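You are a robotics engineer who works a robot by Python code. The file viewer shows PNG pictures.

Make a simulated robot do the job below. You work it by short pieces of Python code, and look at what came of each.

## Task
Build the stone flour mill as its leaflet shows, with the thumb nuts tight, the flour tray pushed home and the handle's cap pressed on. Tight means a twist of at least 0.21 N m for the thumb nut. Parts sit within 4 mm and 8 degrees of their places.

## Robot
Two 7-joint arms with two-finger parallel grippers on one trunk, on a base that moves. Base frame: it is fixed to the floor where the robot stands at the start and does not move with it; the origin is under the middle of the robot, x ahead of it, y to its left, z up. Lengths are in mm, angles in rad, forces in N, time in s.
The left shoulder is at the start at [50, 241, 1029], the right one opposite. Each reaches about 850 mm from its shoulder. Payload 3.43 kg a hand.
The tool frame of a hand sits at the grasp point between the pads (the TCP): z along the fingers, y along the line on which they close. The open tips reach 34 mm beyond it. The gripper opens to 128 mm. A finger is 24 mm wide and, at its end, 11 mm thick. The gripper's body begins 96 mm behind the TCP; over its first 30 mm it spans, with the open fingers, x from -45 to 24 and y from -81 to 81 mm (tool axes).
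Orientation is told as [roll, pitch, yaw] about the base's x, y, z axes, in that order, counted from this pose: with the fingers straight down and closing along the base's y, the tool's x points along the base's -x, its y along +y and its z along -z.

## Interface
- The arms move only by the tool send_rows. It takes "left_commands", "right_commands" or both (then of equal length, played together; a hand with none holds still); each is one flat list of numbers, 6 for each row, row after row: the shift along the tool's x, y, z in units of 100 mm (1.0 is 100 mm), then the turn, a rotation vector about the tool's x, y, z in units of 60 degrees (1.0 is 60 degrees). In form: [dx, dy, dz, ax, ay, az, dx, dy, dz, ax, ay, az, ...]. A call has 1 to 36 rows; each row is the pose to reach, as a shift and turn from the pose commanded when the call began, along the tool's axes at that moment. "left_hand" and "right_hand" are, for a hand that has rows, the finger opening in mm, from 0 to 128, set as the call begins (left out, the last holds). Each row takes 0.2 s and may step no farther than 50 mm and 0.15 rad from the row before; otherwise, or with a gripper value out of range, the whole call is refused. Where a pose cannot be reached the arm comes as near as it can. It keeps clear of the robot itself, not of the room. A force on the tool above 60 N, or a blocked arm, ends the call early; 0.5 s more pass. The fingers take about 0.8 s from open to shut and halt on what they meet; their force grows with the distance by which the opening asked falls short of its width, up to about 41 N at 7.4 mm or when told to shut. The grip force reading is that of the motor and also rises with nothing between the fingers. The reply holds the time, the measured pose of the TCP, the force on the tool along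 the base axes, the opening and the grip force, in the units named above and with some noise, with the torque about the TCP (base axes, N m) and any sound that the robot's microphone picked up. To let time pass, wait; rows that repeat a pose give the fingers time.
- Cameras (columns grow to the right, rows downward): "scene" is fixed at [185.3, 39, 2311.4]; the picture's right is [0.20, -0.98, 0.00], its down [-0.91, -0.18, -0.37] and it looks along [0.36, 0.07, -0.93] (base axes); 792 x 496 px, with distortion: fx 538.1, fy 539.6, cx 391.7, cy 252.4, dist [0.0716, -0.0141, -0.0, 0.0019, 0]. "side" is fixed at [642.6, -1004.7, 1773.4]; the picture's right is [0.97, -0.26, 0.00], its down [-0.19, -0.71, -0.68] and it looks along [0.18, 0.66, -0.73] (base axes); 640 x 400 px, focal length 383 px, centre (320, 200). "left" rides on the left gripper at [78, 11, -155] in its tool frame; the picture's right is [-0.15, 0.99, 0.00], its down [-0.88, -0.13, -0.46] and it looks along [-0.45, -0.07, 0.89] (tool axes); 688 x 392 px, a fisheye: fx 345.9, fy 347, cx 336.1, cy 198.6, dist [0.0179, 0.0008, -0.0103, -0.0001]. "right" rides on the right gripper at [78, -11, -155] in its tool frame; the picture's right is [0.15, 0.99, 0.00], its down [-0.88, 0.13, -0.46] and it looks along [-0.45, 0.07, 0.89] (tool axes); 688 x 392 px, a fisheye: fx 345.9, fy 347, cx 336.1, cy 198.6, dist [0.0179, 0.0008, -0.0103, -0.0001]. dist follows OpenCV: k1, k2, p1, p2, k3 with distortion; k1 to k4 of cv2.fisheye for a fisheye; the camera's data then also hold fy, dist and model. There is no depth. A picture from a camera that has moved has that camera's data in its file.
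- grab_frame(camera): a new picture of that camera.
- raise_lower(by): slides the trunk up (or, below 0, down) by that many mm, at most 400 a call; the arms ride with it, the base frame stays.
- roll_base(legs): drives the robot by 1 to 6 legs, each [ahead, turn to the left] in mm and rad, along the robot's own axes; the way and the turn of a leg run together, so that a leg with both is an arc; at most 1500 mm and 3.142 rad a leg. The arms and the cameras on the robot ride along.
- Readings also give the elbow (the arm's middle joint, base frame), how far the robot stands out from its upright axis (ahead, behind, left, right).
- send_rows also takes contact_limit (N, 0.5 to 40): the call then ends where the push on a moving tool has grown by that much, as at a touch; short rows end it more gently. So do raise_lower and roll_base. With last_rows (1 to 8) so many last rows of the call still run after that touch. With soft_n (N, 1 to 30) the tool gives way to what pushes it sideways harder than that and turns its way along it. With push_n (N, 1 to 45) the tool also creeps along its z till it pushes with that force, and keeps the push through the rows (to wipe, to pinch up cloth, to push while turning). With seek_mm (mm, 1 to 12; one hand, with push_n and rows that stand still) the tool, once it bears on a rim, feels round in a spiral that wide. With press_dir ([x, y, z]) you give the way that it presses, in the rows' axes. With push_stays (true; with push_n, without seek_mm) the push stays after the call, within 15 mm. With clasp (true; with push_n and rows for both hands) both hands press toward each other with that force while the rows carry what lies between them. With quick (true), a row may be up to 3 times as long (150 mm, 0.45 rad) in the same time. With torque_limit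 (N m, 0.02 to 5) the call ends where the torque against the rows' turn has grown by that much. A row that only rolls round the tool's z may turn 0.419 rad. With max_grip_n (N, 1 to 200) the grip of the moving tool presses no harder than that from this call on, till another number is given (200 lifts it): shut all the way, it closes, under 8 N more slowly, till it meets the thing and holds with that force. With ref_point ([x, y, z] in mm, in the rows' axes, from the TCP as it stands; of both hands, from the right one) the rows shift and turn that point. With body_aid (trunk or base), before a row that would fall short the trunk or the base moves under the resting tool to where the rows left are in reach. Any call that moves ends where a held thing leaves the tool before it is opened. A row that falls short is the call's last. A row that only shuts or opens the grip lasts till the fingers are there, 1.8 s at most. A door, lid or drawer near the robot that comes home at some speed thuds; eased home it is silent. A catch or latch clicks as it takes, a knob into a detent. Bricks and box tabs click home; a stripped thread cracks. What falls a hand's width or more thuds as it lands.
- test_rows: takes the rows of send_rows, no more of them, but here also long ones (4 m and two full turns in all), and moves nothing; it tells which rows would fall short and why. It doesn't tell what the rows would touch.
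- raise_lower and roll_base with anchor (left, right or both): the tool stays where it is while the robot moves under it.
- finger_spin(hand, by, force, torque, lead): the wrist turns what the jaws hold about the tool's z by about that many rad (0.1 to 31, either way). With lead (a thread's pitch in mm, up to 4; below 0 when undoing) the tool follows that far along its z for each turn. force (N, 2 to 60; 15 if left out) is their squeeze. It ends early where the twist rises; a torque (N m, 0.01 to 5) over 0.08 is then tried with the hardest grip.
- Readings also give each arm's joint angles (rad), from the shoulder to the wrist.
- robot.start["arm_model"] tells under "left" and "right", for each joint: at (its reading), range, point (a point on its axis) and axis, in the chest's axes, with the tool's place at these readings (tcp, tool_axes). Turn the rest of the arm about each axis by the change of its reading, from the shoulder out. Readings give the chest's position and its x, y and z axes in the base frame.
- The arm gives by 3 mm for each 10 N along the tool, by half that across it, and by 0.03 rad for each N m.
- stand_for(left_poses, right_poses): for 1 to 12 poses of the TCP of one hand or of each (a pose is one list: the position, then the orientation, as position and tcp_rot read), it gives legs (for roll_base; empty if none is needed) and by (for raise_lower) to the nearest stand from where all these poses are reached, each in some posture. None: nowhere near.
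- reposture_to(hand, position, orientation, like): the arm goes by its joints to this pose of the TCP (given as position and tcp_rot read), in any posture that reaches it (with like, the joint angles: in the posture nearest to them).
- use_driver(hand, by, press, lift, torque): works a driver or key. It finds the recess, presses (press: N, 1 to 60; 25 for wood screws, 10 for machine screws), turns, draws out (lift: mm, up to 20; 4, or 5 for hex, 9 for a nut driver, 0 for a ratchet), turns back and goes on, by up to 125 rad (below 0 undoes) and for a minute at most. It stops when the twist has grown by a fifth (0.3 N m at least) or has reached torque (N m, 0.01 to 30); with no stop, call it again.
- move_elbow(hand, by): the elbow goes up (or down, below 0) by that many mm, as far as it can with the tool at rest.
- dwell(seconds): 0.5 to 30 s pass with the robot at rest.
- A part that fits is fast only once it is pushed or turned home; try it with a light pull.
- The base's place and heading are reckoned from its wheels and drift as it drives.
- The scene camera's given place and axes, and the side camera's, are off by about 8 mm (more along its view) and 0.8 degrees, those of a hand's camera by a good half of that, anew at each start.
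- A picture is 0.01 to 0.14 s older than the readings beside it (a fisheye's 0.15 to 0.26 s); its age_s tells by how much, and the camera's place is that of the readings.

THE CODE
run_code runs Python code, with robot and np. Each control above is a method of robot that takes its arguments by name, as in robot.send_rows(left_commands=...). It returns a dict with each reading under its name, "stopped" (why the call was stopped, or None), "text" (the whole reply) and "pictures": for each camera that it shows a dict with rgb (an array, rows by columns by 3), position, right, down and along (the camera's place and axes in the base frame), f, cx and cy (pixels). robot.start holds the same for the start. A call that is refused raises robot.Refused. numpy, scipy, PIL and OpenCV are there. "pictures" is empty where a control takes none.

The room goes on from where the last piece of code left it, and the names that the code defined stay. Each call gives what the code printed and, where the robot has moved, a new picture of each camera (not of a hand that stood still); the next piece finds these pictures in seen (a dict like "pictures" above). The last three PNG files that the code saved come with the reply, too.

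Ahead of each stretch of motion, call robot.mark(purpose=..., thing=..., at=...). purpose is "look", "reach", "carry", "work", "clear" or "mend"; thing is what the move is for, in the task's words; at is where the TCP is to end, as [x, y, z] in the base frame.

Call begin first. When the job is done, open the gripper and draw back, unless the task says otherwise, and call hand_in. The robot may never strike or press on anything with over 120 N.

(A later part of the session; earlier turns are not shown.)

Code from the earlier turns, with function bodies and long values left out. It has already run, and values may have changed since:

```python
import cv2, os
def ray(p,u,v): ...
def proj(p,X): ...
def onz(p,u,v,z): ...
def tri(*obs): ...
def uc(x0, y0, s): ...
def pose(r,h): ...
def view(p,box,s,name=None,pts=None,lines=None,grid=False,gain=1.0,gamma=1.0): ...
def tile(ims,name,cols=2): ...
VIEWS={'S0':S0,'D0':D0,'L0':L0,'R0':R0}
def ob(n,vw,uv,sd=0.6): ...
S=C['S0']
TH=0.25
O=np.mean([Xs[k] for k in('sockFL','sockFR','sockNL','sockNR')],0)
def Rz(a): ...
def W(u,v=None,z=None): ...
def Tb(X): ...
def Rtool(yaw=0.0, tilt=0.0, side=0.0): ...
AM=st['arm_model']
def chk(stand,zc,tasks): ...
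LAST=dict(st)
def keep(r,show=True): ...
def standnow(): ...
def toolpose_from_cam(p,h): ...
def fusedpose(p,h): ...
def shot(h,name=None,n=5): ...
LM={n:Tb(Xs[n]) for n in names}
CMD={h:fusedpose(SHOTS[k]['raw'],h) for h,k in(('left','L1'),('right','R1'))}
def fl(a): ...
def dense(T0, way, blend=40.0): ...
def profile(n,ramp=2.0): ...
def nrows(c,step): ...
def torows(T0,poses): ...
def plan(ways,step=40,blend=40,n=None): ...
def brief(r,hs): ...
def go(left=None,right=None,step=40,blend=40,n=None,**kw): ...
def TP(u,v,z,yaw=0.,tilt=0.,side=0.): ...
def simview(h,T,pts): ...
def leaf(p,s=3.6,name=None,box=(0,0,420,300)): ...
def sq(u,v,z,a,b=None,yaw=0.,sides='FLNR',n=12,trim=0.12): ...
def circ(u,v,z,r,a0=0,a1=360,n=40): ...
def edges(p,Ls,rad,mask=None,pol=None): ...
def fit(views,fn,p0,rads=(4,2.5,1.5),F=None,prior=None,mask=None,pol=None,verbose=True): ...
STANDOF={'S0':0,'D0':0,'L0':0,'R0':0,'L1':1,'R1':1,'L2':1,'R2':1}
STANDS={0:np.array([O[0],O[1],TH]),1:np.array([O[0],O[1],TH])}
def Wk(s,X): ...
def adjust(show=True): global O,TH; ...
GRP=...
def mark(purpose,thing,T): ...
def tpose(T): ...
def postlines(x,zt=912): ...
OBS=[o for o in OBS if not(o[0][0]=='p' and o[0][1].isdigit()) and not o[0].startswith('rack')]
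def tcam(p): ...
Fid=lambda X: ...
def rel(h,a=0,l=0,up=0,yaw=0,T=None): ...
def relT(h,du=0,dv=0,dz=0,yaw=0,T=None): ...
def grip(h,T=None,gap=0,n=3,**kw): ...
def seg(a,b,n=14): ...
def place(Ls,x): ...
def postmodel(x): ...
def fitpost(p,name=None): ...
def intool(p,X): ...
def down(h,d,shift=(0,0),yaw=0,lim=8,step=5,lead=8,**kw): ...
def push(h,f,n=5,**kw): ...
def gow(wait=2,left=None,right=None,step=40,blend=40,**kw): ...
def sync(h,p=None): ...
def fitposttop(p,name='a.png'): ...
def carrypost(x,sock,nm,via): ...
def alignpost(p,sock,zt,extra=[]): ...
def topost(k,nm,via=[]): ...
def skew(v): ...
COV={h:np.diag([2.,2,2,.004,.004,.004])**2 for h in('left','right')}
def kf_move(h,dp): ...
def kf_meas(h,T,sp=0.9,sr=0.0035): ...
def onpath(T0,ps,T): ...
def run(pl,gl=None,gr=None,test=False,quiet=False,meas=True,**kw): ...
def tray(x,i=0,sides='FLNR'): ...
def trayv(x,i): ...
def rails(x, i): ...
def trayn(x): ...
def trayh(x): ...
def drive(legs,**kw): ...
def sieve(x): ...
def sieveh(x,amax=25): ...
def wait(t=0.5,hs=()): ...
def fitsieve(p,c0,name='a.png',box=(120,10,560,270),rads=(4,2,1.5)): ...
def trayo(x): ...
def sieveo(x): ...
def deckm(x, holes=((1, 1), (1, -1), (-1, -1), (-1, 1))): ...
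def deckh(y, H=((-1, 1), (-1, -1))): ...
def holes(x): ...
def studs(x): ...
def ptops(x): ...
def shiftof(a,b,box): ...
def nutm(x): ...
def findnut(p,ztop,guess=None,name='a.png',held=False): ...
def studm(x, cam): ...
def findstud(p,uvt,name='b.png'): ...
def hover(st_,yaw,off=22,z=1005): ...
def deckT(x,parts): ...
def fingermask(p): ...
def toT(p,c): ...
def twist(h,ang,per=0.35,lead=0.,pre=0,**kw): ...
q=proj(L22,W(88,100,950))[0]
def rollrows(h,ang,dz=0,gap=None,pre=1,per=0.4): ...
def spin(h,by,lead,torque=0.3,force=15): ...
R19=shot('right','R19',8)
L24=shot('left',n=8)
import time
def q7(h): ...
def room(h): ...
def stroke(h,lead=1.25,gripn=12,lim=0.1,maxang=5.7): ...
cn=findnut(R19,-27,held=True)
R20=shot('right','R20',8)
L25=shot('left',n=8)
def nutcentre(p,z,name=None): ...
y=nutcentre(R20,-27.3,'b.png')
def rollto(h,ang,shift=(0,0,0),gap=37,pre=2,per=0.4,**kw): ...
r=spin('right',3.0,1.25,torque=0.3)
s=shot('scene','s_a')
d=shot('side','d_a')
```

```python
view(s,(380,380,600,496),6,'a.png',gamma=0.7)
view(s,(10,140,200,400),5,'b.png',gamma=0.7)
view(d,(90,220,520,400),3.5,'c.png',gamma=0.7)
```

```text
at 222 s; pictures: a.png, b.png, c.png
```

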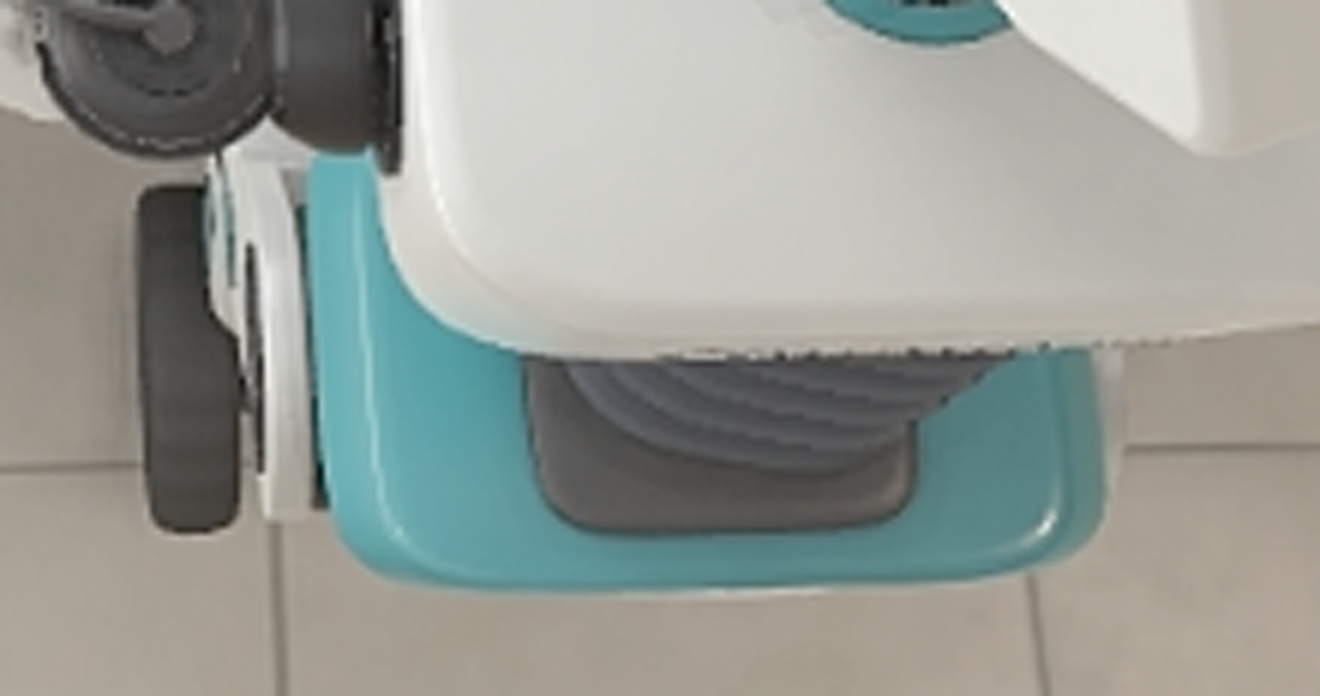

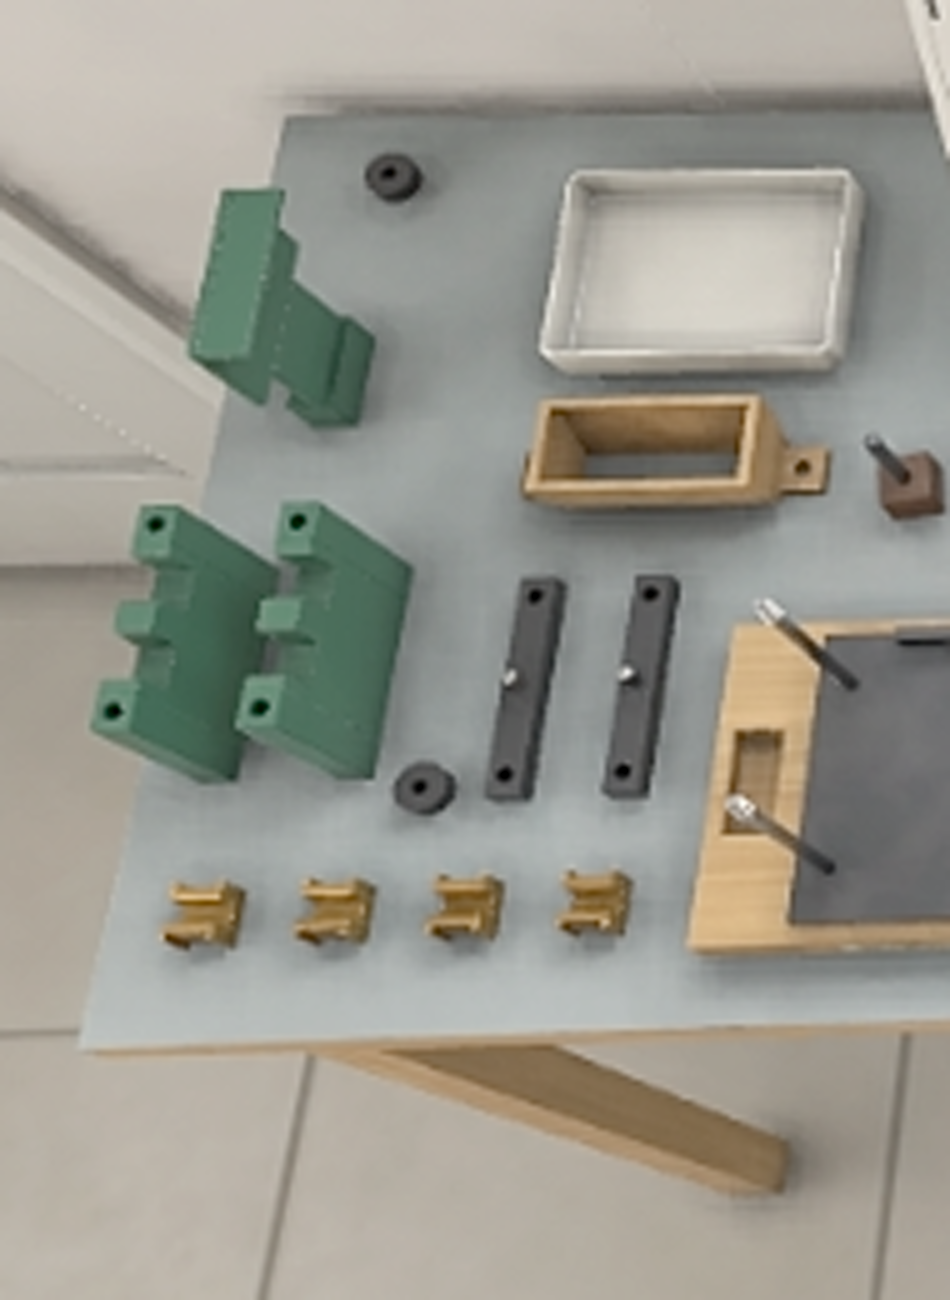

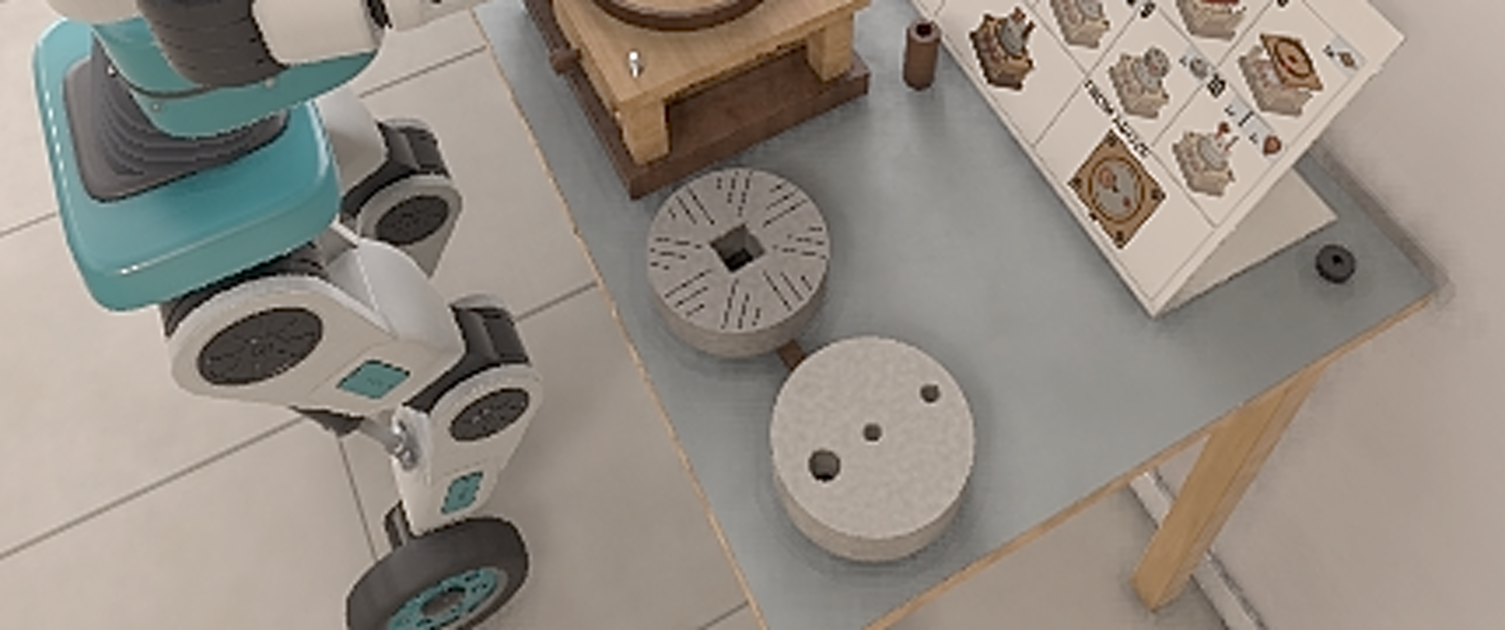

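```python
np.set_printoptions(suppress=True,precision=1)
A=uc(380,380,6); B=uc(10,140,5); C=uc(90,220,3.5)
T_=lambda p,q,z:Tb(onz(p,*q,z))
print('stand',standnow())
print('wheel',[T_(s,A(*q),z) for q,z in(((140,200),120),((150,520),120),((235,520),120),((140,350),120))])
print('rwheel',[T_(d,C(*q),z) for q,z in(((440,600),120),((525,560),120),((347,615),120))])
print('leg L',[T_(s,B(*q),0) for q in((730,1192),(780,1190),(788,1148))])
print('leg far R',[T_(d,C(*q),0) for q in((1135,585),(1155,610),(1175,598))])
print('table',[T_(s,B(*q),797) for q in((285,116),(900,112),(82,1047),(940,1022))])
print('green tall base',[T_(s,B(*q),797) for q in((360,423),(375,338),(315,426))])
for z in(880,900,920,940): print(z,'top',[T_(s,B(*q),z) for q in((248,358),(283,190),(222,190),(190,355))], 'plate',[T_(s,B(*q),z) for q in((278,735),(322,503),(238,735))])
print('plate base',[T_(s,B(*q),797) for q in((372,777),(412,568),(335,777))])
print('nuts',T_(s,B(420,786),811.5),T_(s,B(389,174),811.5))
print('bar',[T_(s,B(*q),z) for q,z in(((487,797),810),((520,797),810),((530,797),797),((522,578),810))])
print('brass',[T_(s,B(*q),z) for q,z in(((312,882),825),((298,935),825),((372,935),797),((440,877),825),((428,930),825),((500,932),797))])
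print('studs',[T_(s,B(*q),z) for q,z in(((830,868),830),((738,805),940),((738,805),950),((738,805),960))])
print('sill',[T_(s,q,1050) for q in((103,117),(450,108))])
print('nutR',T_(d,C(1337,259),811.5),'table R',[T_(d,C(*q),797) for q in((1436,290),(1300,152),(880,625))],'sheet',[T_(d,C(*q),798) for q in((1337,216),(1157,316))])
```

```text
stand [-374.8  131.6   -0. ]
wheel [array([-306.5,  357.2,  120. ]), array([-496.2,  362.3,  120. ]), array([-498.7,  309.1,  120. ]), array([-397.1,  362.6,  120. ])]
rwheel [array([-410.3,  -81.9,  120. ]), array([-309.1,  -89.1,  120. ]), array([-507.8,  -44.7,  120. ])]
leg L [array([-101.5, 1376. ,    0. ]), array([-102.3, 1335.4,    0. ]), array([ -68.1, 1332.4,    0. ])]
leg far R [array([ 337.1, -447. ,    0. ]), array([ 339.9, -481.8,    0. ]), array([ 370.4, -483.3,    0. ])]
table [array([ 456.1, 1387.1,  797. ]), array([ 444.8, 1010.1,  797. ]), array([-126.6, 1401.9,  797. ]), array([-140.4,  941. ,  797. ])]
green tall base [array([ 243.1, 1311.9,  797. ]), array([ 299.5, 1311.3,  797. ]), array([ 242.3, 1337.7,  797. ])]
880 top [array([ 247.9, 1330.7,  880. ]), array([ 356.1, 1327.9,  880. ]), array([ 357.4, 1362.2,  880. ]), array([ 251.2, 1362.7,  880. ])] plate [array([  19.9, 1278.4,  880. ]), array([ 155.9, 1276.4,  880. ]), array([  21. , 1299.3,  880. ])]
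900 top [array([ 237.9, 1317.9,  900. ]), array([ 344.7, 1315.2,  900. ]), array([ 345.9, 1349. ,  900. ]), array([ 241.2, 1349.6,  900. ])] plate [array([  13.1, 1266.4,  900. ]), array([ 147.2, 1264.5,  900. ]), array([  14.2, 1287. ,  900. ])]
920 top [array([ 228. , 1305.2,  920. ]), array([ 333.2, 1302.5,  920. ]), array([ 334.5, 1335.8,  920. ]), array([ 231.2, 1336.4,  920. ])] plate [array([   6.3, 1254.4,  920. ]), array([ 138.5, 1252.5,  920. ]), array([   7.4, 1274.7,  920. ])]
940 top [array([ 218.1, 1292.5,  940. ]), array([ 321.7, 1289.8,  940. ]), array([ 323. , 1322.7,  940. ]), array([ 221.2, 1323.2,  940. ])] plate [array([  -0.4, 1242.4,  940. ]), array([ 129.9, 1240.5,  940. ]), array([   0.6, 1262.4,  940. ])]
plate base [array([  19.9, 1272.2,  797. ]), array([ 147.7, 1268.6,  797. ]), array([  21. , 1292.6,  797. ])]
nuts [   8.5 1236.9  811.5] [ 404.1 1310.1  811.5]
bar [array([   0.4, 1199.9,  810. ]), array([  -0.6, 1181.7,  810. ]), array([   3.1, 1182.7,  797. ]), array([ 133.1, 1198. ,  810. ])]
brass [array([ -48.2, 1279.3,  825. ]), array([ -77.8, 1281.8,  825. ]), array([ -72.8, 1258. ,  797. ]), array([ -49.2, 1211. ,  825. ]), array([ -79. , 1213.1,  825. ]), array([ -75.1, 1188.6,  797. ])]
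studs [array([-57.3, 997.2, 830. ]), array([ -51.2, 1004.5,  940. ]), array([ -54.2, 1000.2,  950. ]), array([-57.2, 996. , 960. ])]
sill [array([ 440.7, 1151.3, 1050. ]), array([ 431.1,  204.8, 1050. ])]
nutR [ 347.6 -456.7  811.5] table R [array([ 405.7, -512.1,  797. ]), array([ 404.5, -361.5,  797. ]), array([-109.4, -502. ,  797. ])] sheet [array([ 385.6, -423.9,  798. ]), array([ 197.4, -419.8,  798. ])]
at 222 s; pictures: none, as the robot has not moved
```

```python
np.set_printoptions(suppress=True,precision=2)
print({h:AM[h]['range'] for h in('left','right')})
# knee reach
o,dd=ray(d,*C(490,415)); st=standnow()
for y in(-150,-180,-210):
    o_,d_=Tb(o),dd@Rz(TH); t=(st[1]+y-o_[1])/d_[1]; print('knee',o_+t*d_-[st[0],st[1],0])
o,dd=ray(d,*C(542,385))
for y in(-150,-180,-210):
    o_,d_=Tb(o),dd@Rz(TH); t=(st[1]+y-o_[1])/d_[1]; print('knee front',o_+t*d_-[st[0],st[1],0])
for stand in((-350,1100,0.9),(-350,1100,0.8),(-350,1130,0.85)):
    print(stand)
    chk(stand,1181,[('LF hov','left',(5,1234,940),1.3),('LF','left',(5,1234,838),1.3),('LF','left',(5,1234,838),1.57),('L hov','right',(380,1300,900),0.3,0.2),('L','right',(402,1310,838),0.3,0.2),('L','right',(402,1310,838),0.3,0.3)])
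```

```text
{'left': [[-1.15192, 2.96706], [-0.40143, 2.56563], [-2.56563, 2.56563], [0.03491, 2.51327], [-2.86234, 2.86234], [-2.00713, 2.00713], [-3.00197, 3.00197]], 'right': [[-1.15192, 2.96706], [-0.40143, 2.56563], [-2.56563, 2.56563], [0.03491, 2.51327], [-2.86234, 2.86234], [-2.00713, 2.00713], [-3.00197, 3.00197]]}
knee [  91.08 -150.    353.51]
knee [  90.85 -180.    414.74]
knee [  90.62 -210.    475.98]
knee front [ 152.41 -150.    361.03]
knee front [ 149.53 -180.    421.94]
knee front [ 146.66 -210.    482.85]
(-350, 1100, 0.9)
LF hov    l [ 1.55 -0.37 -1.57  1.29 -1.59  1.56 -1.09] 1.7 0.01 elbow [-230. 1428. 1176.]
LF        l [ 1.2  -0.37 -1.57  1.22 -1.94  1.57 -1.15] 1.9 0.01 elbow [-242. 1413. 1079.]
LF        l [ 1.2  -0.37 -1.57  1.22 -1.94  1.57 -0.88] 1.9 0.01 elbow [-242. 1413. 1079.]
L hov     r [ 1.5   0.82 -1.62  1.   -1.7   1.32 -2.34] 0.0 0.00 elbow [ 177. 1033. 1164.]
L         r [ 1.38  0.68 -1.62  0.7  -1.67  1.19 -2.48] 0.0 0.00 elbow [ 165. 1074. 1133.]
L         r [ 1.39  0.76 -1.66  0.91 -1.77  1.11 -2.32] 0.1 0.00 elbow [ 172. 1048. 1137.]
(-350, 1100, 0.8)
LF hov    l [ 1.89 -0.32 -1.89  1.37 -1.17  1.25 -1.07] 0.0 0.00 elbow [-213. 1421. 1264.]
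LF        l [ 1.67 -0.37 -2.03  1.3  -1.34  1.13 -1.04] 0.0 0.00 elbow [-199. 1416. 1199.]
LF        l [ 1.67 -0.37 -2.03  1.3  -1.33  1.13 -0.77] 0.1 0.00 elbow [-199. 1416. 1199.]
L hov     r [ 1.5   0.61 -1.6   0.81 -1.7   1.32 -2.41] 0.0 0.00 elbow [ 158. 1045. 1160.]
L         r [ 1.38  0.38 -1.58  0.34 -1.65  1.2  -2.66] 0.1 0.00 elbow [ 130. 1108. 1126.]
L         r [ 1.39  0.54 -1.64  0.69 -1.75  1.11 -2.42] 0.0 0.00 elbow [ 149. 1063. 1129.]
(-350, 1130, 0.85)
LF hov    l [ 1.61 -0.37 -1.62  1.32 -1.52  1.5  -0.99] 5.1 0.02 elbow [-214. 1452. 1191.]
LF        l [ 1.15 -0.37 -1.54  1.26 -2.01  1.61 -1.08] 4.2 0.02 elbow [-230. 1433. 1066.]
LF        l [ 1.15 -0.37 -1.54  1.26 -2.    1.61 -0.81] 4.2 0.02 elbow [-230. 1433. 1066.]
L hov     r [ 1.5   0.83 -1.62  1.04 -1.7   1.32 -2.35] 0.2 0.00 elbow [ 173. 1035. 1164.]
L         r [ 1.38  0.69 -1.62  0.76 -1.67  1.19 -2.48] 0.0 0.00 elbow [ 164. 1075. 1133.]
L         r [ 1.39  0.77 -1.66  0.95 -1.78  1.11 -2.33] 0.1 0.00 elbow [ 169. 1050. 1137.]
at 222 s; pictures: none, as the robot has not moved
```

```python
for stand in((-350,1110,1.545),(-350,1110,1.3)):
    print(stand)
    chk(stand,1181,[('travel','right',(30,1400,1080),0.2),('L hov','right',(380,1310,900),0.0,0.1),('L','right',(402,1310,838),0.,0.1)])
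for stand in((-350,1110,0.7),(-350,1110,0.55)):
    print(stand)
    chk(stand,1181,[('LF hov','left',(5,1234,940),1.3),('LF','left',(5,1234,838),1.3)])
print('other table',[T_(d,q,0) for q in((66,104),(60,108))],[T_(d,q,797) for q in((0,38),(22,30))])
print('mill stand')
for stand in((-372,-190,0.6),(-372,-170,0.7)):
    print(stand)
    chk(stand,1181,[('NL','left',(-88,100,980),1.0),('NR','left',(-88,-100,980),1.0),('FR','left',(88,-100,980),1.0),('NR','right',(-88,-100,980),0.),('FR','right',(88,-100,980),0.),('nutR','right',(348,-456,838),0.0,0.2)])
```

```text
(-350, 1110, 1.545)
travel    r [ 2.03  1.5  -1.53  2.2  -1.24  1.95 -1.04] 0.0 0.00 elbow [ 201. 1182. 1200.]
L hov     r [ 1.93  1.93 -1.9   1.4  -1.78  1.5  -2.1 ] 0.0 0.00 elbow [ 187. 1062. 1143.]
L         r [ 1.95  1.85 -2.15  1.23 -1.68  1.27 -2.17] 0.0 0.00 elbow [ 193. 1085. 1145.]
(-350, 1110, 1.3)
travel    r [ 1.96  1.11 -1.57  2.01 -1.26  1.81 -1.11] 0.1 0.00 elbow [ 194. 1160. 1240.]
L hov     r [ 1.69  1.49 -1.85  1.29 -1.61  1.37 -2.03] 0.0 0.00 elbow [ 204. 1055. 1181.]
L         r [ 1.55  1.39 -1.94  1.11 -1.48  1.17 -2.12] 0.0 0.00 elbow [ 206. 1085. 1172.]
(-350, 1110, 0.7)
LF hov    l [ 1.9  -0.23 -1.9   1.46 -1.19  1.23 -0.97] 0.0 0.00 elbow [-192. 1440. 1271.]
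LF        l [ 1.72 -0.3  -2.07  1.4  -1.31  1.07 -0.95] 0.0 0.00 elbow [-176. 1429. 1214.]
(-350, 1110, 0.55)
LF hov    l [ 1.91 -0.07 -1.93  1.61 -1.22  1.2  -0.84] 0.0 0.00 elbow [-164. 1461. 1278.]
LF        l [ 1.74 -0.14 -2.09  1.55 -1.36  1.04 -0.81] 0.0 0.00 elbow [-145. 1449. 1222.]
other table [array([-750.69, 2693.55,    0.  ]), array([-799.06, 2654.25,    0.  ])] [array([-801.9 , 2084.17,  797.  ]), array([-688.71, 2142.95,  797.  ])]
mill stand
(-372, -190, 0.6)
NL        l [ 1.94  0.46 -1.87  1.91 -1.3   1.35 -1.38] 0.0 0.00 elbow [-313.  289. 1278.]
NR        l [ 1.95 -0.07 -1.75  1.83 -1.24  1.29 -0.93] 0.0 0.00 elbow [-207.  165. 1293.]
FR        l [ 1.6  -0.37 -1.47  0.92 -1.6   1.63 -1.42] 8.9 0.04 elbow [-161.   88. 1191.]
NR        r [ 1.82  0.54 -1.67  2.31 -1.39  1.45 -0.8 ] 0.1 0.00 elbow [ 107. -327. 1248.]
FR        r [ 1.78  0.78 -1.72  1.91 -1.43  1.52 -1.43] 0.0 0.00 elbow [ 110. -400. 1228.]
nutR      r [ 1.56  1.37 -1.94  1.26 -1.55  1.03 -2.63] 0.1 0.00 elbow [  40. -564. 1173.]
(-372, -170, 0.7)
NL        l [ 1.93  0.29 -1.85  1.82 -1.27  1.33 -1.4 ] 0.0 0.00 elbow [-316.  284. 1282.]
NR        l [ 1.96 -0.22 -1.73  1.72 -1.21  1.29 -0.98] 0.0 0.00 elbow [-222.  158. 1293.]
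FR        l [ 1.74 -0.37 -1.67  0.96 -1.37  1.42 -1.34] 53.6 0.21 elbow [-192.  125. 1226.]
NR        r [ 1.83  0.71 -1.67  2.46 -1.38  1.47 -0.71] 0.0 0.00 elbow [ 126. -310. 1244.]
FR        r [ 1.8   1.   -1.72  2.06 -1.44  1.55 -1.4 ] 0.0 0.00 elbow [ 120. -399. 1219.]
nutR      r [ 1.63  1.57 -2.01  1.3  -1.56  1.03 -2.7 ] 0.0 0.00 elbow [  35. -548. 1174.]
at 222 s; pictures: none, as the robot has not moved
```

```python
Tt=TP(-15,-260,1085,-1.35)
mark('clear','thumb nut',Tt)
w=[relT('right',dz=75),Tt]
go(right=w,test=True)
r=go(right=w,step=42,blend=50)
st=standnow(); tgt=np.array([-350,1110.]); a=np.arctan2(*(tgt-st[:2])[::-1]); legs=[[0,float(a-st[2])],[float(np.linalg.norm(tgt-st[:2])),0]]
print(st,legs)
robot.mark(purpose='reach',thing='thumb nut by the wall',at=fl(W(402,1310,838).round(1)))
r=drive(legs)
print(r['text'])
```

```text
14 rows: every row is in reach
t=224.8 stopped=None
 r T[ -13.2 -260.  1085. ] err[ 1.8 -0.   0. ] rot[4. 3. 3.] F[-0.1 -0.4  0.2] M[0.01 0.03 0.02] gap 45.8 grip 0.0 q[ 1.73  1.35 -1.29  1.95 -1.36  1.97 -1.15]
 right joints allow a turn about the tool's z of: [4.189, -1.745]
[-374.83  131.62   -0.01] [[0, 1.5543312995155907], [978.698774611147, 0]]
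t 233.6 stopped None stand [-374.69 1123.53    1.57] chest z 1182.6
time: 233.6
left_position: [-321.4, 1056.3, 1078.5]
left_tcp_rot: [-0.001, 0.001, 1.835]
left_contact_force: [0.4, 0.2, 0.1]
left_torque: [-0.01, 0.01, 0.02]
left_finger_gap: 45.8
left_grip_force: 0.1
left_joint angles: [1.827, 1.161, -1.443, 1.902, -1.349, 1.878, -2.351]
left_elbow: [-448.0, 801.0, 1222.2]
right_position: [384.4, 1202.4, 1084.0]
right_tcp_rot: [0.001, -0.002, 0.486]
right_contact_force: [-1.4, 0.5, 0.1]
right_torque: [0.03, -0.02, -0.02]
right_finger_gap: 45.8
right_grip_force: 0.0
right_joint angles: [1.731, 1.351, -1.285, 1.958, -1.361, 1.965, -1.147]
right_elbow: [589.9, 1012.1, 1200.8]
trunk travel left (down, up): [-354.0, 47.0]
robot x, y, heading: [97.2, 746.0, 1.828]
stands out: [451.0, 280.0, 582.0, 603.0]
chest position: [101.3, 750.7, 1182.6]
chest axes: [[-0.2529, 0.9675, -0.0005], [-0.9675, -0.2529, 0.0], [-0.0001, 0.0005, 1.0]]
at 234 s; pictures: scene, right, left, side
```

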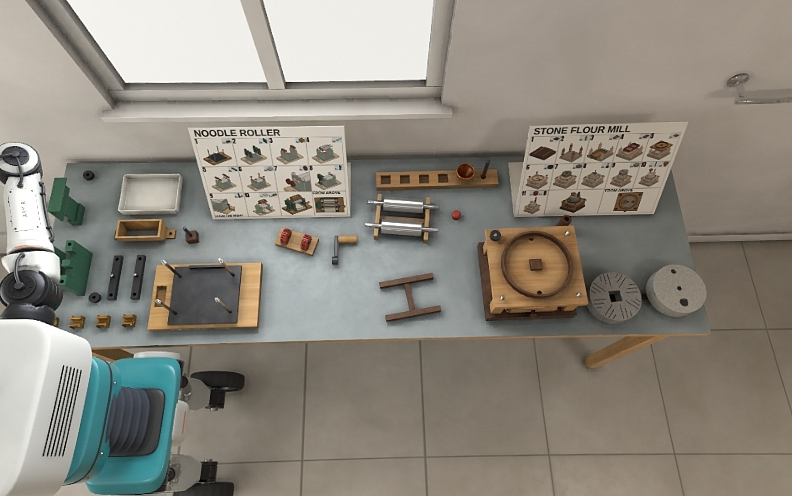

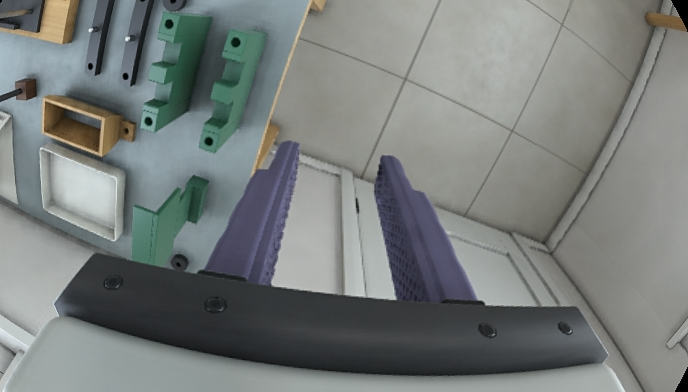

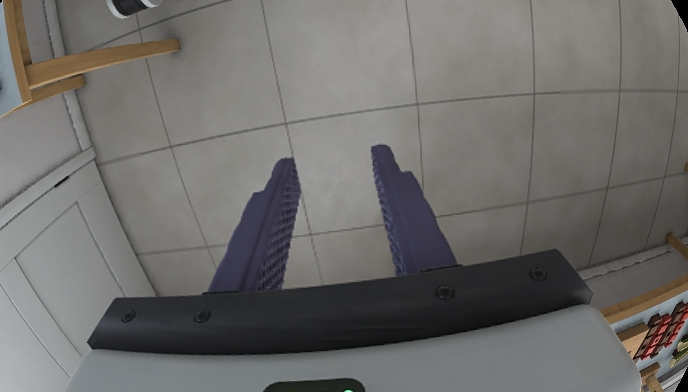

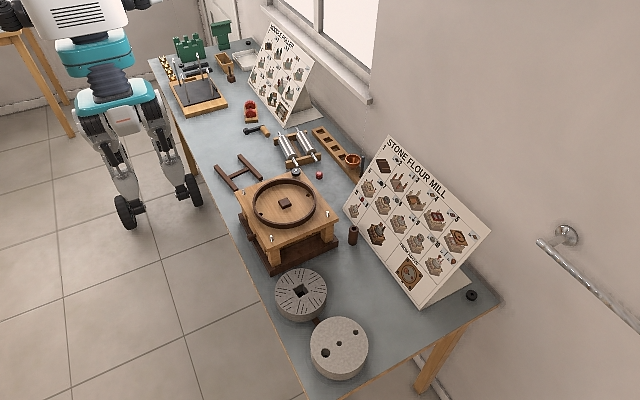

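```python
s3=shot('scene','s3',n=8); d3=shot('side','d3',n=8); p=shot('right','r3a')
view(p,(0,0,330,280),4,'a.png',pts=W(np.array([LM['nutL'],LM['spindle'],[8.5,1236.9,811.5]])),gamma=0.8)
view(S,(20,150,230,350),5.5,'b.png',gamma=0.8)
print(tpose(p['T']))
```

```text
[  18.72 1491.36 1084.92    0.     -0.      0.23]
at 234 s; pictures: a.png, b.png
```

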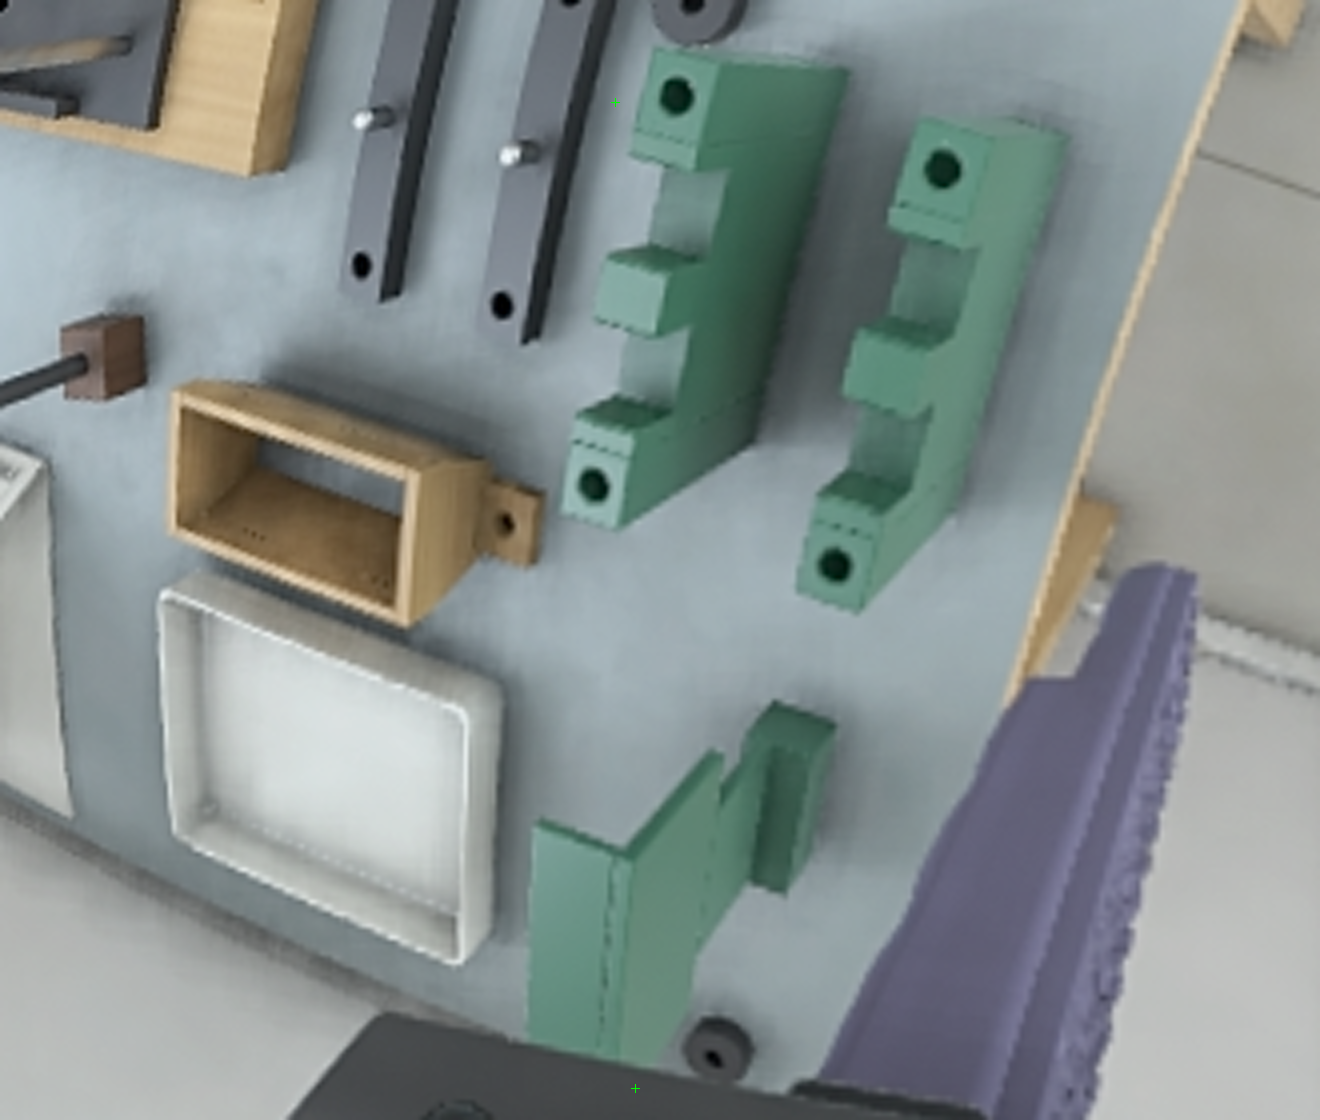

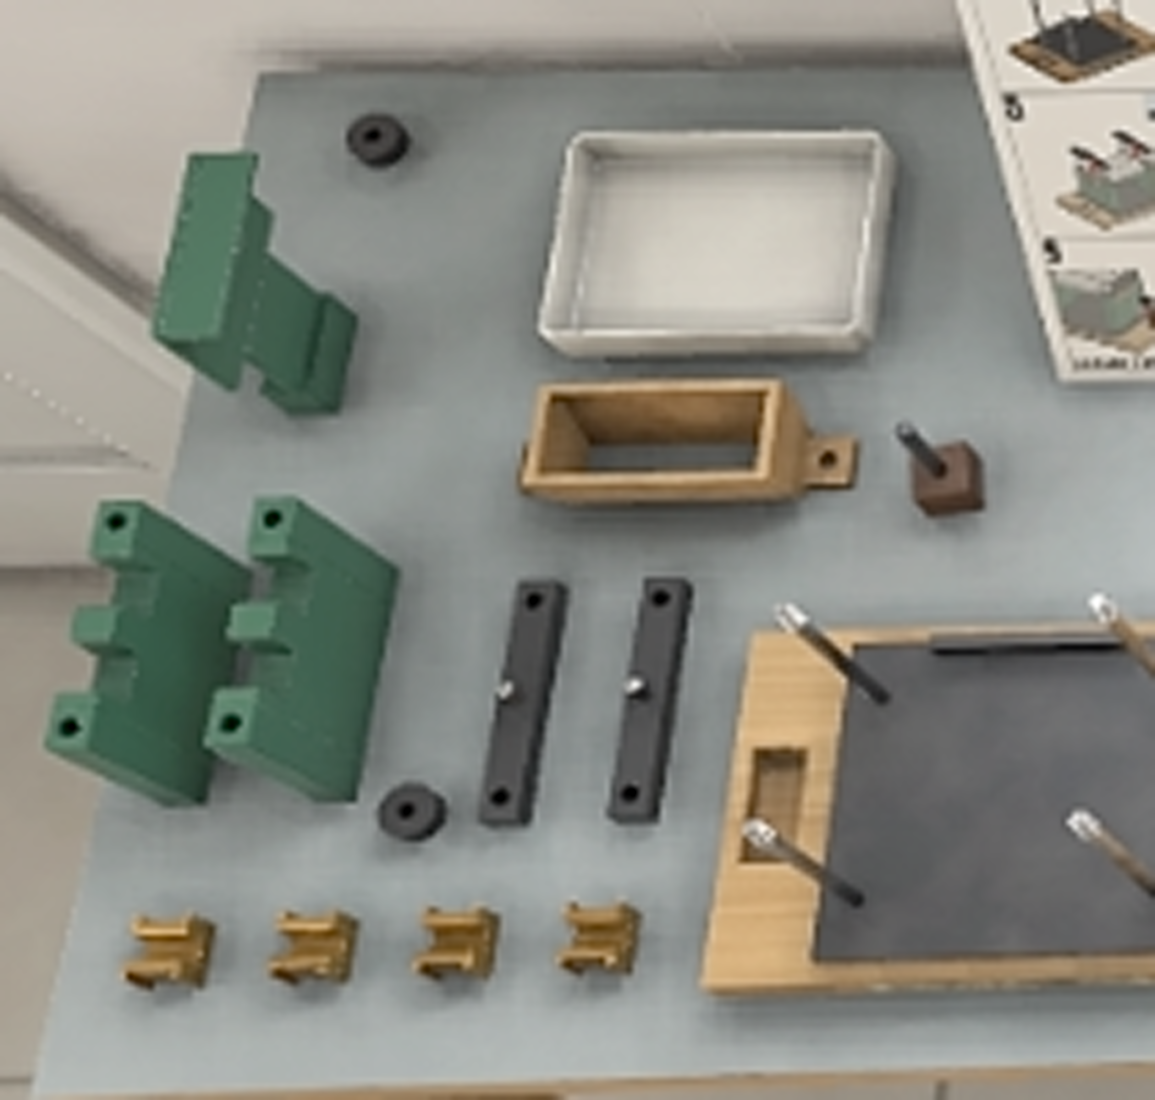

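```python
print(list(VIEWS.keys()),STANDOF)
def dark(p,q,r=3,sg=1.2,bright=False):
    g=cv2.GaussianBlur(p['rgb'].astype(np.float32).mean(2),(0,0),sg)*(-1 if bright else 1); x0,y0=int(round(q[0])),int(round(q[1]))
    w=g[max(y0-r,0):y0+r+1,max(x0-r,0):x0+r+1]; iy,ix=np.unravel_index(w.argmin(),w.shape); x,y=max(x0-r,0)+ix,max(y0-r,0)+iy
    f=lambda a,b,c:0.5*(a-c)/(a-2*b+c)
    return (x+f(g[y,x-1],g[y,x],g[y,x+1]),y+(f(g[y-1,x],g[y,x],g[y+1,x]) if y>0 else 0))
A=uc(0,0,4); B=uc(20,150,5.5)
VIEWS['r3a']=p; STANDOF['r3a']=3; STANDS[3]=STANDS[2].copy()
pairs={'pl1N':((677,95),(230,722)),'pl1F':((593,485),(272,517)),'pl2N':((942,169),(68,726)),'pl2F':((834,565),(116,521)),'bar1F':((361,265),(660,597)),'bar2F':((501,305),(533,599)),'htab':((505,523),None),'nutLF':((692,3),(406,809)),'nutL':((712,1057),None)}
for n,(a,b) in pairs.items():
    qa=dark(p,A(*a),1) if n!='nutLF' else A(*a); ob(n,'r3a',qa,0.5 if n!='nutLF' else 1.0)
    if b: ob(n,'S0',dark(S,B(*b),1,0.8),0.4)
ob('barp1','r3a',A(365,119)); ob('barp1','S0',B(634,685)); ob('barp2','r3a',A(511,155)); ob('barp2','S0',B(504,689))
ob('nbFL','r3a',A(250,174)); ob('nbFL','S0',B(753,633))
for n,z in(('pl1N',890),('pl1F',890),('pl2N',890),('pl2F',890),('bar1F',810),('bar2F',810),('nutLF',811.5),('barp1',820),('barp2',820),('nbFL',826)):
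    o=[o for o in OBS if o[0]==n and o[1]=='S0'][0]; LM[n]=Tb(onz(S,o[2],o[3],z)) if False else None
    Ok,THk=O,TH; s0=STANDS[0]; X=onz(VIEWS['S0'],o[2],o[3],z); LM[n]=(X-[s0[0],s0[1],0])@Rz(s0[2])
GRP.append(['pl1N','pl1F','pl2N','pl2F']); GRP.append(['nutL','nutLF','nut1']); GRP.append(['bar1F','bar2F'])
adjust(); adjust()
print({k:LM[k].round(1) for k in list(pairs)+['barp1','barp2','nbFL','spindle'] if k in LM}); print(standnow())
```

```text
['S0', 'D0', 'L0', 'R0', 'L1', 'R1', 'L2', 'R2', 'L3', 'L11', 'R10'] {'S0': 0, 'D0': 0, 'L0': 0, 'R0': 0, 'L1': 1, 'R1': 1, 'L2': 1, 'R2': 1, 'L3': 1, 'L11': 2, 'R10': 2}
rms 0.73 fing [11.58 33.74]
scene [3.26 1.02 6.13] [-0.28  0.67  0.26]
side [ 4.02 -5.4  -0.38] [ 0.18 -0.13 -0.05]
left [-0.46  1.39 -5.05] [-0.03  0.15  0.15]
right [-4.55 -1.36  3.61] [-0.16  0.12 -0.16]
{0: [743.3693, -245.4458, 0.2565], 1: [744.8399, -246.8198, 0.2521], 2: [744.6563, -245.5717, 0.2596], 3: [720.4896, -240.0184, 0.2804]}
{'L0': [0.1, -0.0, 0.1, 0.1, -0.4, 0.3], 'R0': [-0.2, 0.3, 0.5, 0.8, -0.1, 0.3], 'L1': [0.0, 0.4, -0.1, 0.6, -0.3, -0.1], 'R1': [-0.2, -0.2, -0.1, -0.4, 0.2, -0.2], 'L2': [-0.1, -0.6, 1.2, -0.5, 0.2, -0.3], 'R2': [-0.0, 0.0, -0.0, -0.0, 0.0, -0.0], 'L3': [0.3, 0.3, -0.4, 0.0, 0.0, -0.0], 'L11': [0.4, -0.1, -0.0, -0.1, -0.3, -0.3], 'R10': [-0.3, 0.1, -0.1, -0.1, 0.3, 0.6], 'r3a': [-1.0, -0.2, -0.3, 0.0, 2.1, -2.7]}
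 outlier S0 spindle [-0.78  3.14]
 outlier S0 nutL [-5.86 -0.45]
 outlier S0 bar1F [ 0.01 -3.43]
 outlier R0 sieveNR [ 3.12 -0.  ]
rms 0.48 fing [11.59 33.58]
scene [ 1.69 -0.52  4.96] [-0.33  0.65  0.51]
side [ 4.04 -4.7  -0.67] [ 0.17 -0.15 -0.04]
left [-0.43  1.39 -5.12] [-0.03  0.15  0.11]
right [-4.57 -1.43  3.67] [-0.14  0.07 -0.26]
{0: [743.6065, -245.0291, 0.252], 1: [744.9097, -246.8253, 0.2515], 2: [745.071, -245.451, 0.2569], 3: [751.5967, -224.2543, 0.293]}
{'L0': [0.1, -0.0, 0.1, -0.2, -0.3, 0.3], 'R0': [-0.2, 0.2, 0.3, 0.6, 0.1, -0.2], 'L1': [0.1, 0.4, -0.1, 0.5, -0.3, 0.5], 'R1': [-0.1, -0.2, -0.0, -0.5, 0.1, 0.3], 'L2': [-0.2, -0.6, 1.2, -0.5, 0.4, -0.5], 'R2': [0.0, -0.0, -0.0, -0.0, -0.0, 0.0], 'L3': [0.2, 0.3, -0.4, 0.0, -0.1, -0.1], 'L11': [0.1, -0.1, -0.1, -0.2, -0.1, -0.2], 'R10': [-0.1, 0.1, -0.0, -0.0, -0.0, 0.5], 'r3a': [0.0, 0.0, -0.0, -0.0, 0.1, -0.0]}
{'pl1N': array([  25.6, 1280.8,  896. ]), 'pl1F': array([ 134.1, 1278.5,  896.1]), 'pl2N': array([  27.4, 1356.3,  896. ]), 'pl2F': array([ 135.6, 1353.4,  896. ]), 'bar1F': array([ 115. , 1123.3,  811.6]), 'bar2F': array([ 116.4, 1188.4,  811.7]), 'nutLF': array([   3.9, 1236.7,  811.3]), 'nutL': array([ 400.3, 1311.7,  811.2]), 'barp1': array([  61.4, 1124.5,  824.5]), 'barp2': array([  62.9, 1189.8,  825.3]), 'nbFL': array([  89.2, 1068.6,  820.5]), 'spindle': array([176.3, 979. , 877.2])}
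[-346.23 1117.92    1.53]
at 234 s; pictures: none, as the robot has not moved
```

```python
np.set_printoptions(suppress=True,precision=2)
A=uc(0,0,4)
print('table far edge',[Tb(onz(VIEWS['r3a'],*A(*q),797)) for q in((30,835),(200,930),(380,1008))])
print('green top',Tb(tri((VIEWS['r3a'],*A(540,821)),(dict(VIEWS['r3a']),*A(541,821.5)))[0]) if False else [Tb(onz(VIEWS['r3a'],*A(*q),z)) for q in((540,821),(625,857)) for z in(900,920)])
n=LM['nutL']; yawL=-0.03; tl=0.1
def overnut(n,yaw,tilt,dist):  # nut middle (7 under its top) lies on the tool axis, dist beyond the TCP
    R=Rtool(yaw,tilt); return (W(n[0],n[1],n[2]-7)-R[:,2]*dist,R)
Th=overnut(n,yawL,tl,78); Tw=overnut(n,yawL,tl,215)
print(tpose(Th),tpose(Tw),tpose(CMD['right']))
mark('reach','thumb nut by the wall',overnut(n,yawL,tl,33.5))
go(right=[Tw,Th],blend=60,test=True)
r=go(right=[Tw,Th],blend=60,step=38)
wait(0.5,['right']); p=shot('right','nL_h')
view(p,(200,20,480,260),4,'a.png',pts=W(np.array([n])),gamma=0.7)
```

```text
table far edge [array([456.8 , 878.48, 797.  ]), array([ 463.28, 1013.07,  797.  ]), array([ 461.4 , 1130.73,  797.  ])]
green top [array([ 244.73, 1272.1 ,  900.  ]), array([ 229.58, 1282.39,  920.  ]), array([ 246.76, 1302.96,  900.  ]), array([ 231.49, 1311.41,  920.  ])]
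[ 392.55 1311.91  881.81   -0.     -0.1    -0.03] [ 378.88 1312.32 1018.13   -0.     -0.1    -0.03] [  60.56 1471.91 1084.      0.     -0.      0.19]
15 rows: every row is in reach
t=237.0 stopped=None
 r T[ 393.4 1309.7  882.5] err[ 0.9 -2.2  0.7] rot[-2. -3. -4.] F[0.2 0.  0.4] M[ 0.04 -0.01  0.02] gap 45.8 grip 0.1 q[ 1.5   1.89 -1.73  1.39 -1.6   1.3  -2.07]
 right joints allow a turn about the tool's z of: [5.061, -0.873]
at 238 s; pictures: scene, right, side, a.png
```

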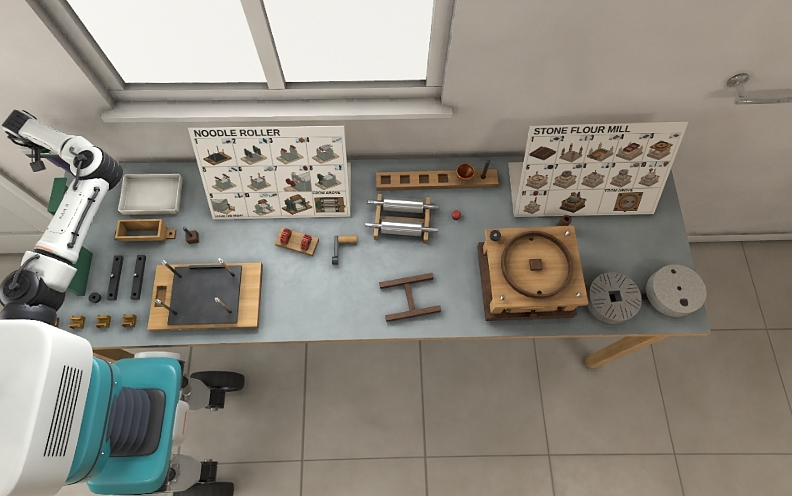

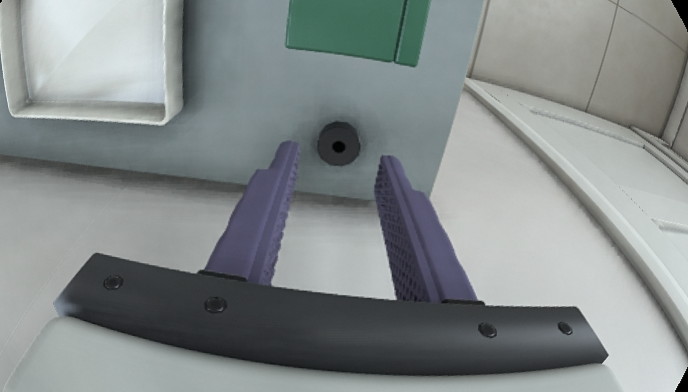

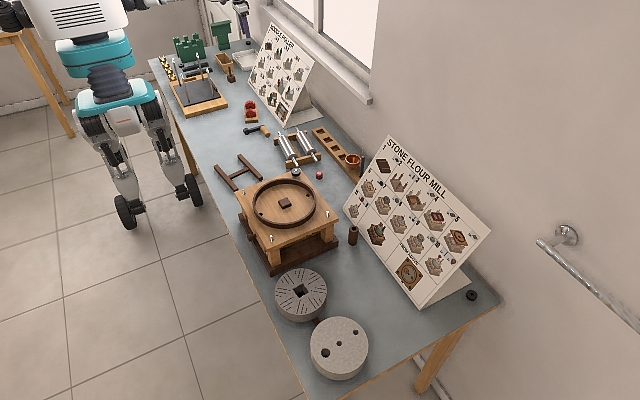

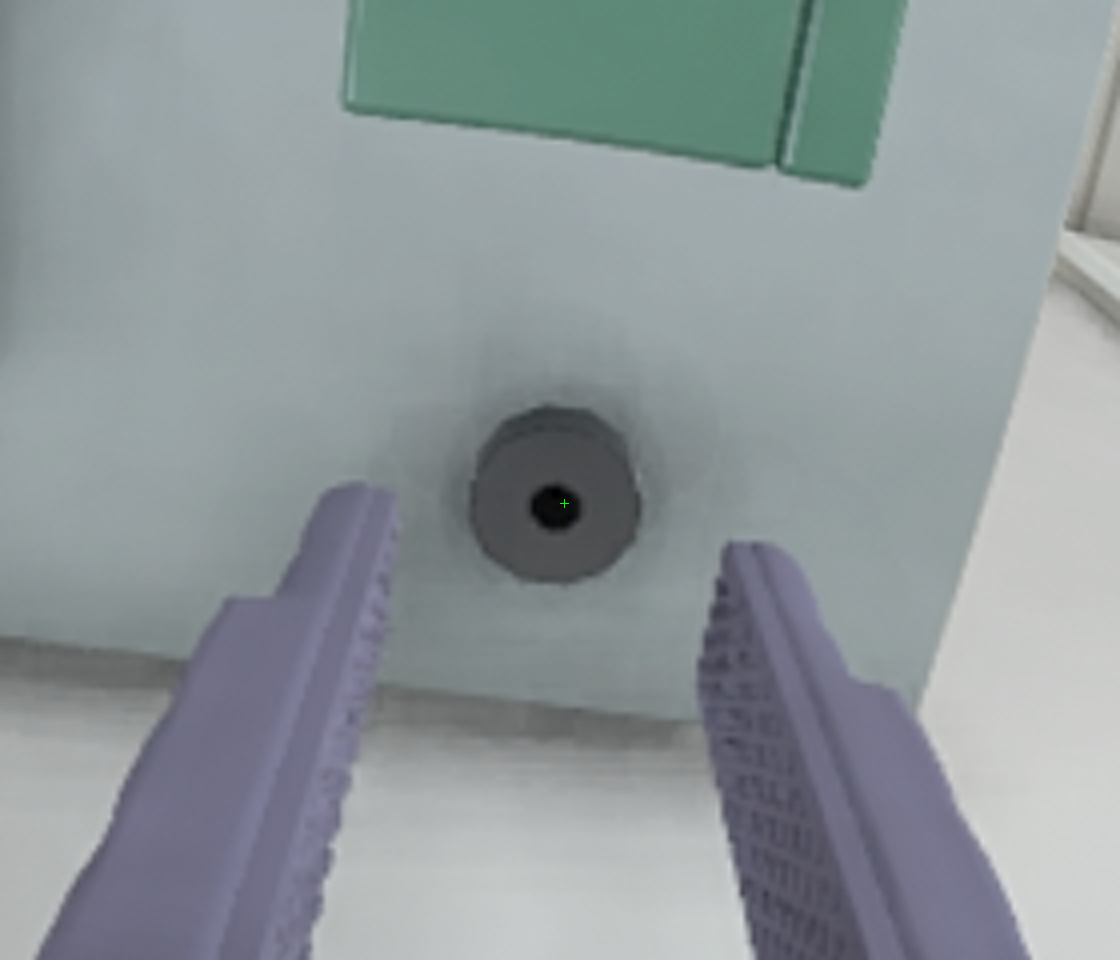

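```python
A=uc(200,20,4)
print('edge',[Tb(onz(p,*A(*q),797)) for q in((10,637),(180,660),(400,685),(690,718))])
print('green',[Tb(onz(p,*A(*q),z)) for q in((345,108),(865,185)) for z in(915,)])
def nutT(p,g,z=811.3,name='a.png'):
    x=fit(p,lambda x:circ(x[0],x[1],z,x[2],n=30),[g[0],g[1],4.5],rads=(4,2,1.2),prior=[5,5,0.5])
    yaw=np.degrees(tpose(p['T'])[5])
    y=fit(p,lambda y:circ(y[0],y[1],z,y[2],yaw-80,yaw+80,30)+circ(y[0],y[1],z,x[2],n=30),[x[0],x[1],14.5],rads=(2.5,1.5),prior=[3,3,1])
    uv=proj(p,W(y[0],y[1],z))[0]
    view(p,(uv[0]-45,uv[1]-40,uv[0]+45,uv[1]+40),8,name,lines=[W(l) for l in circ(y[0],y[1],z,y[2])+circ(y[0],y[1],z,x[2])],gamma=0.6); return np.array([y[0],y[1],z])
nL=nutT(p,Tb(onz(p,*A(555,507),811.3))); print(nL,tpose(p['T']),tpose(CMD['right']))
view(p,(0,100,688,392),2,'b.png',gamma=1.2)
```

```text
edge [array([ 447.39, 1205.22,  797.  ]), array([ 448.59, 1241.14,  797.  ]), array([ 448.96, 1285.32,  797.  ]), array([ 449.36, 1342.95,  797.  ])]
green [array([ 321.8 , 1284.48,  915.  ]), array([ 322.64, 1326.72,  915.  ])]
fit [401.3, 1310.249, 4.03] med 0.16 px, used 30/30
fit [401.289, 1310.153, 14.83] med 0.20 px, used 60/60
[ 401.29 1310.15  811.3 ] [ 393.5  1309.53  883.8     0.     -0.1    -0.03] [ 393.09 1310.1   882.64   -0.     -0.1    -0.03]
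at 238 s; pictures: a.png, b.png
```

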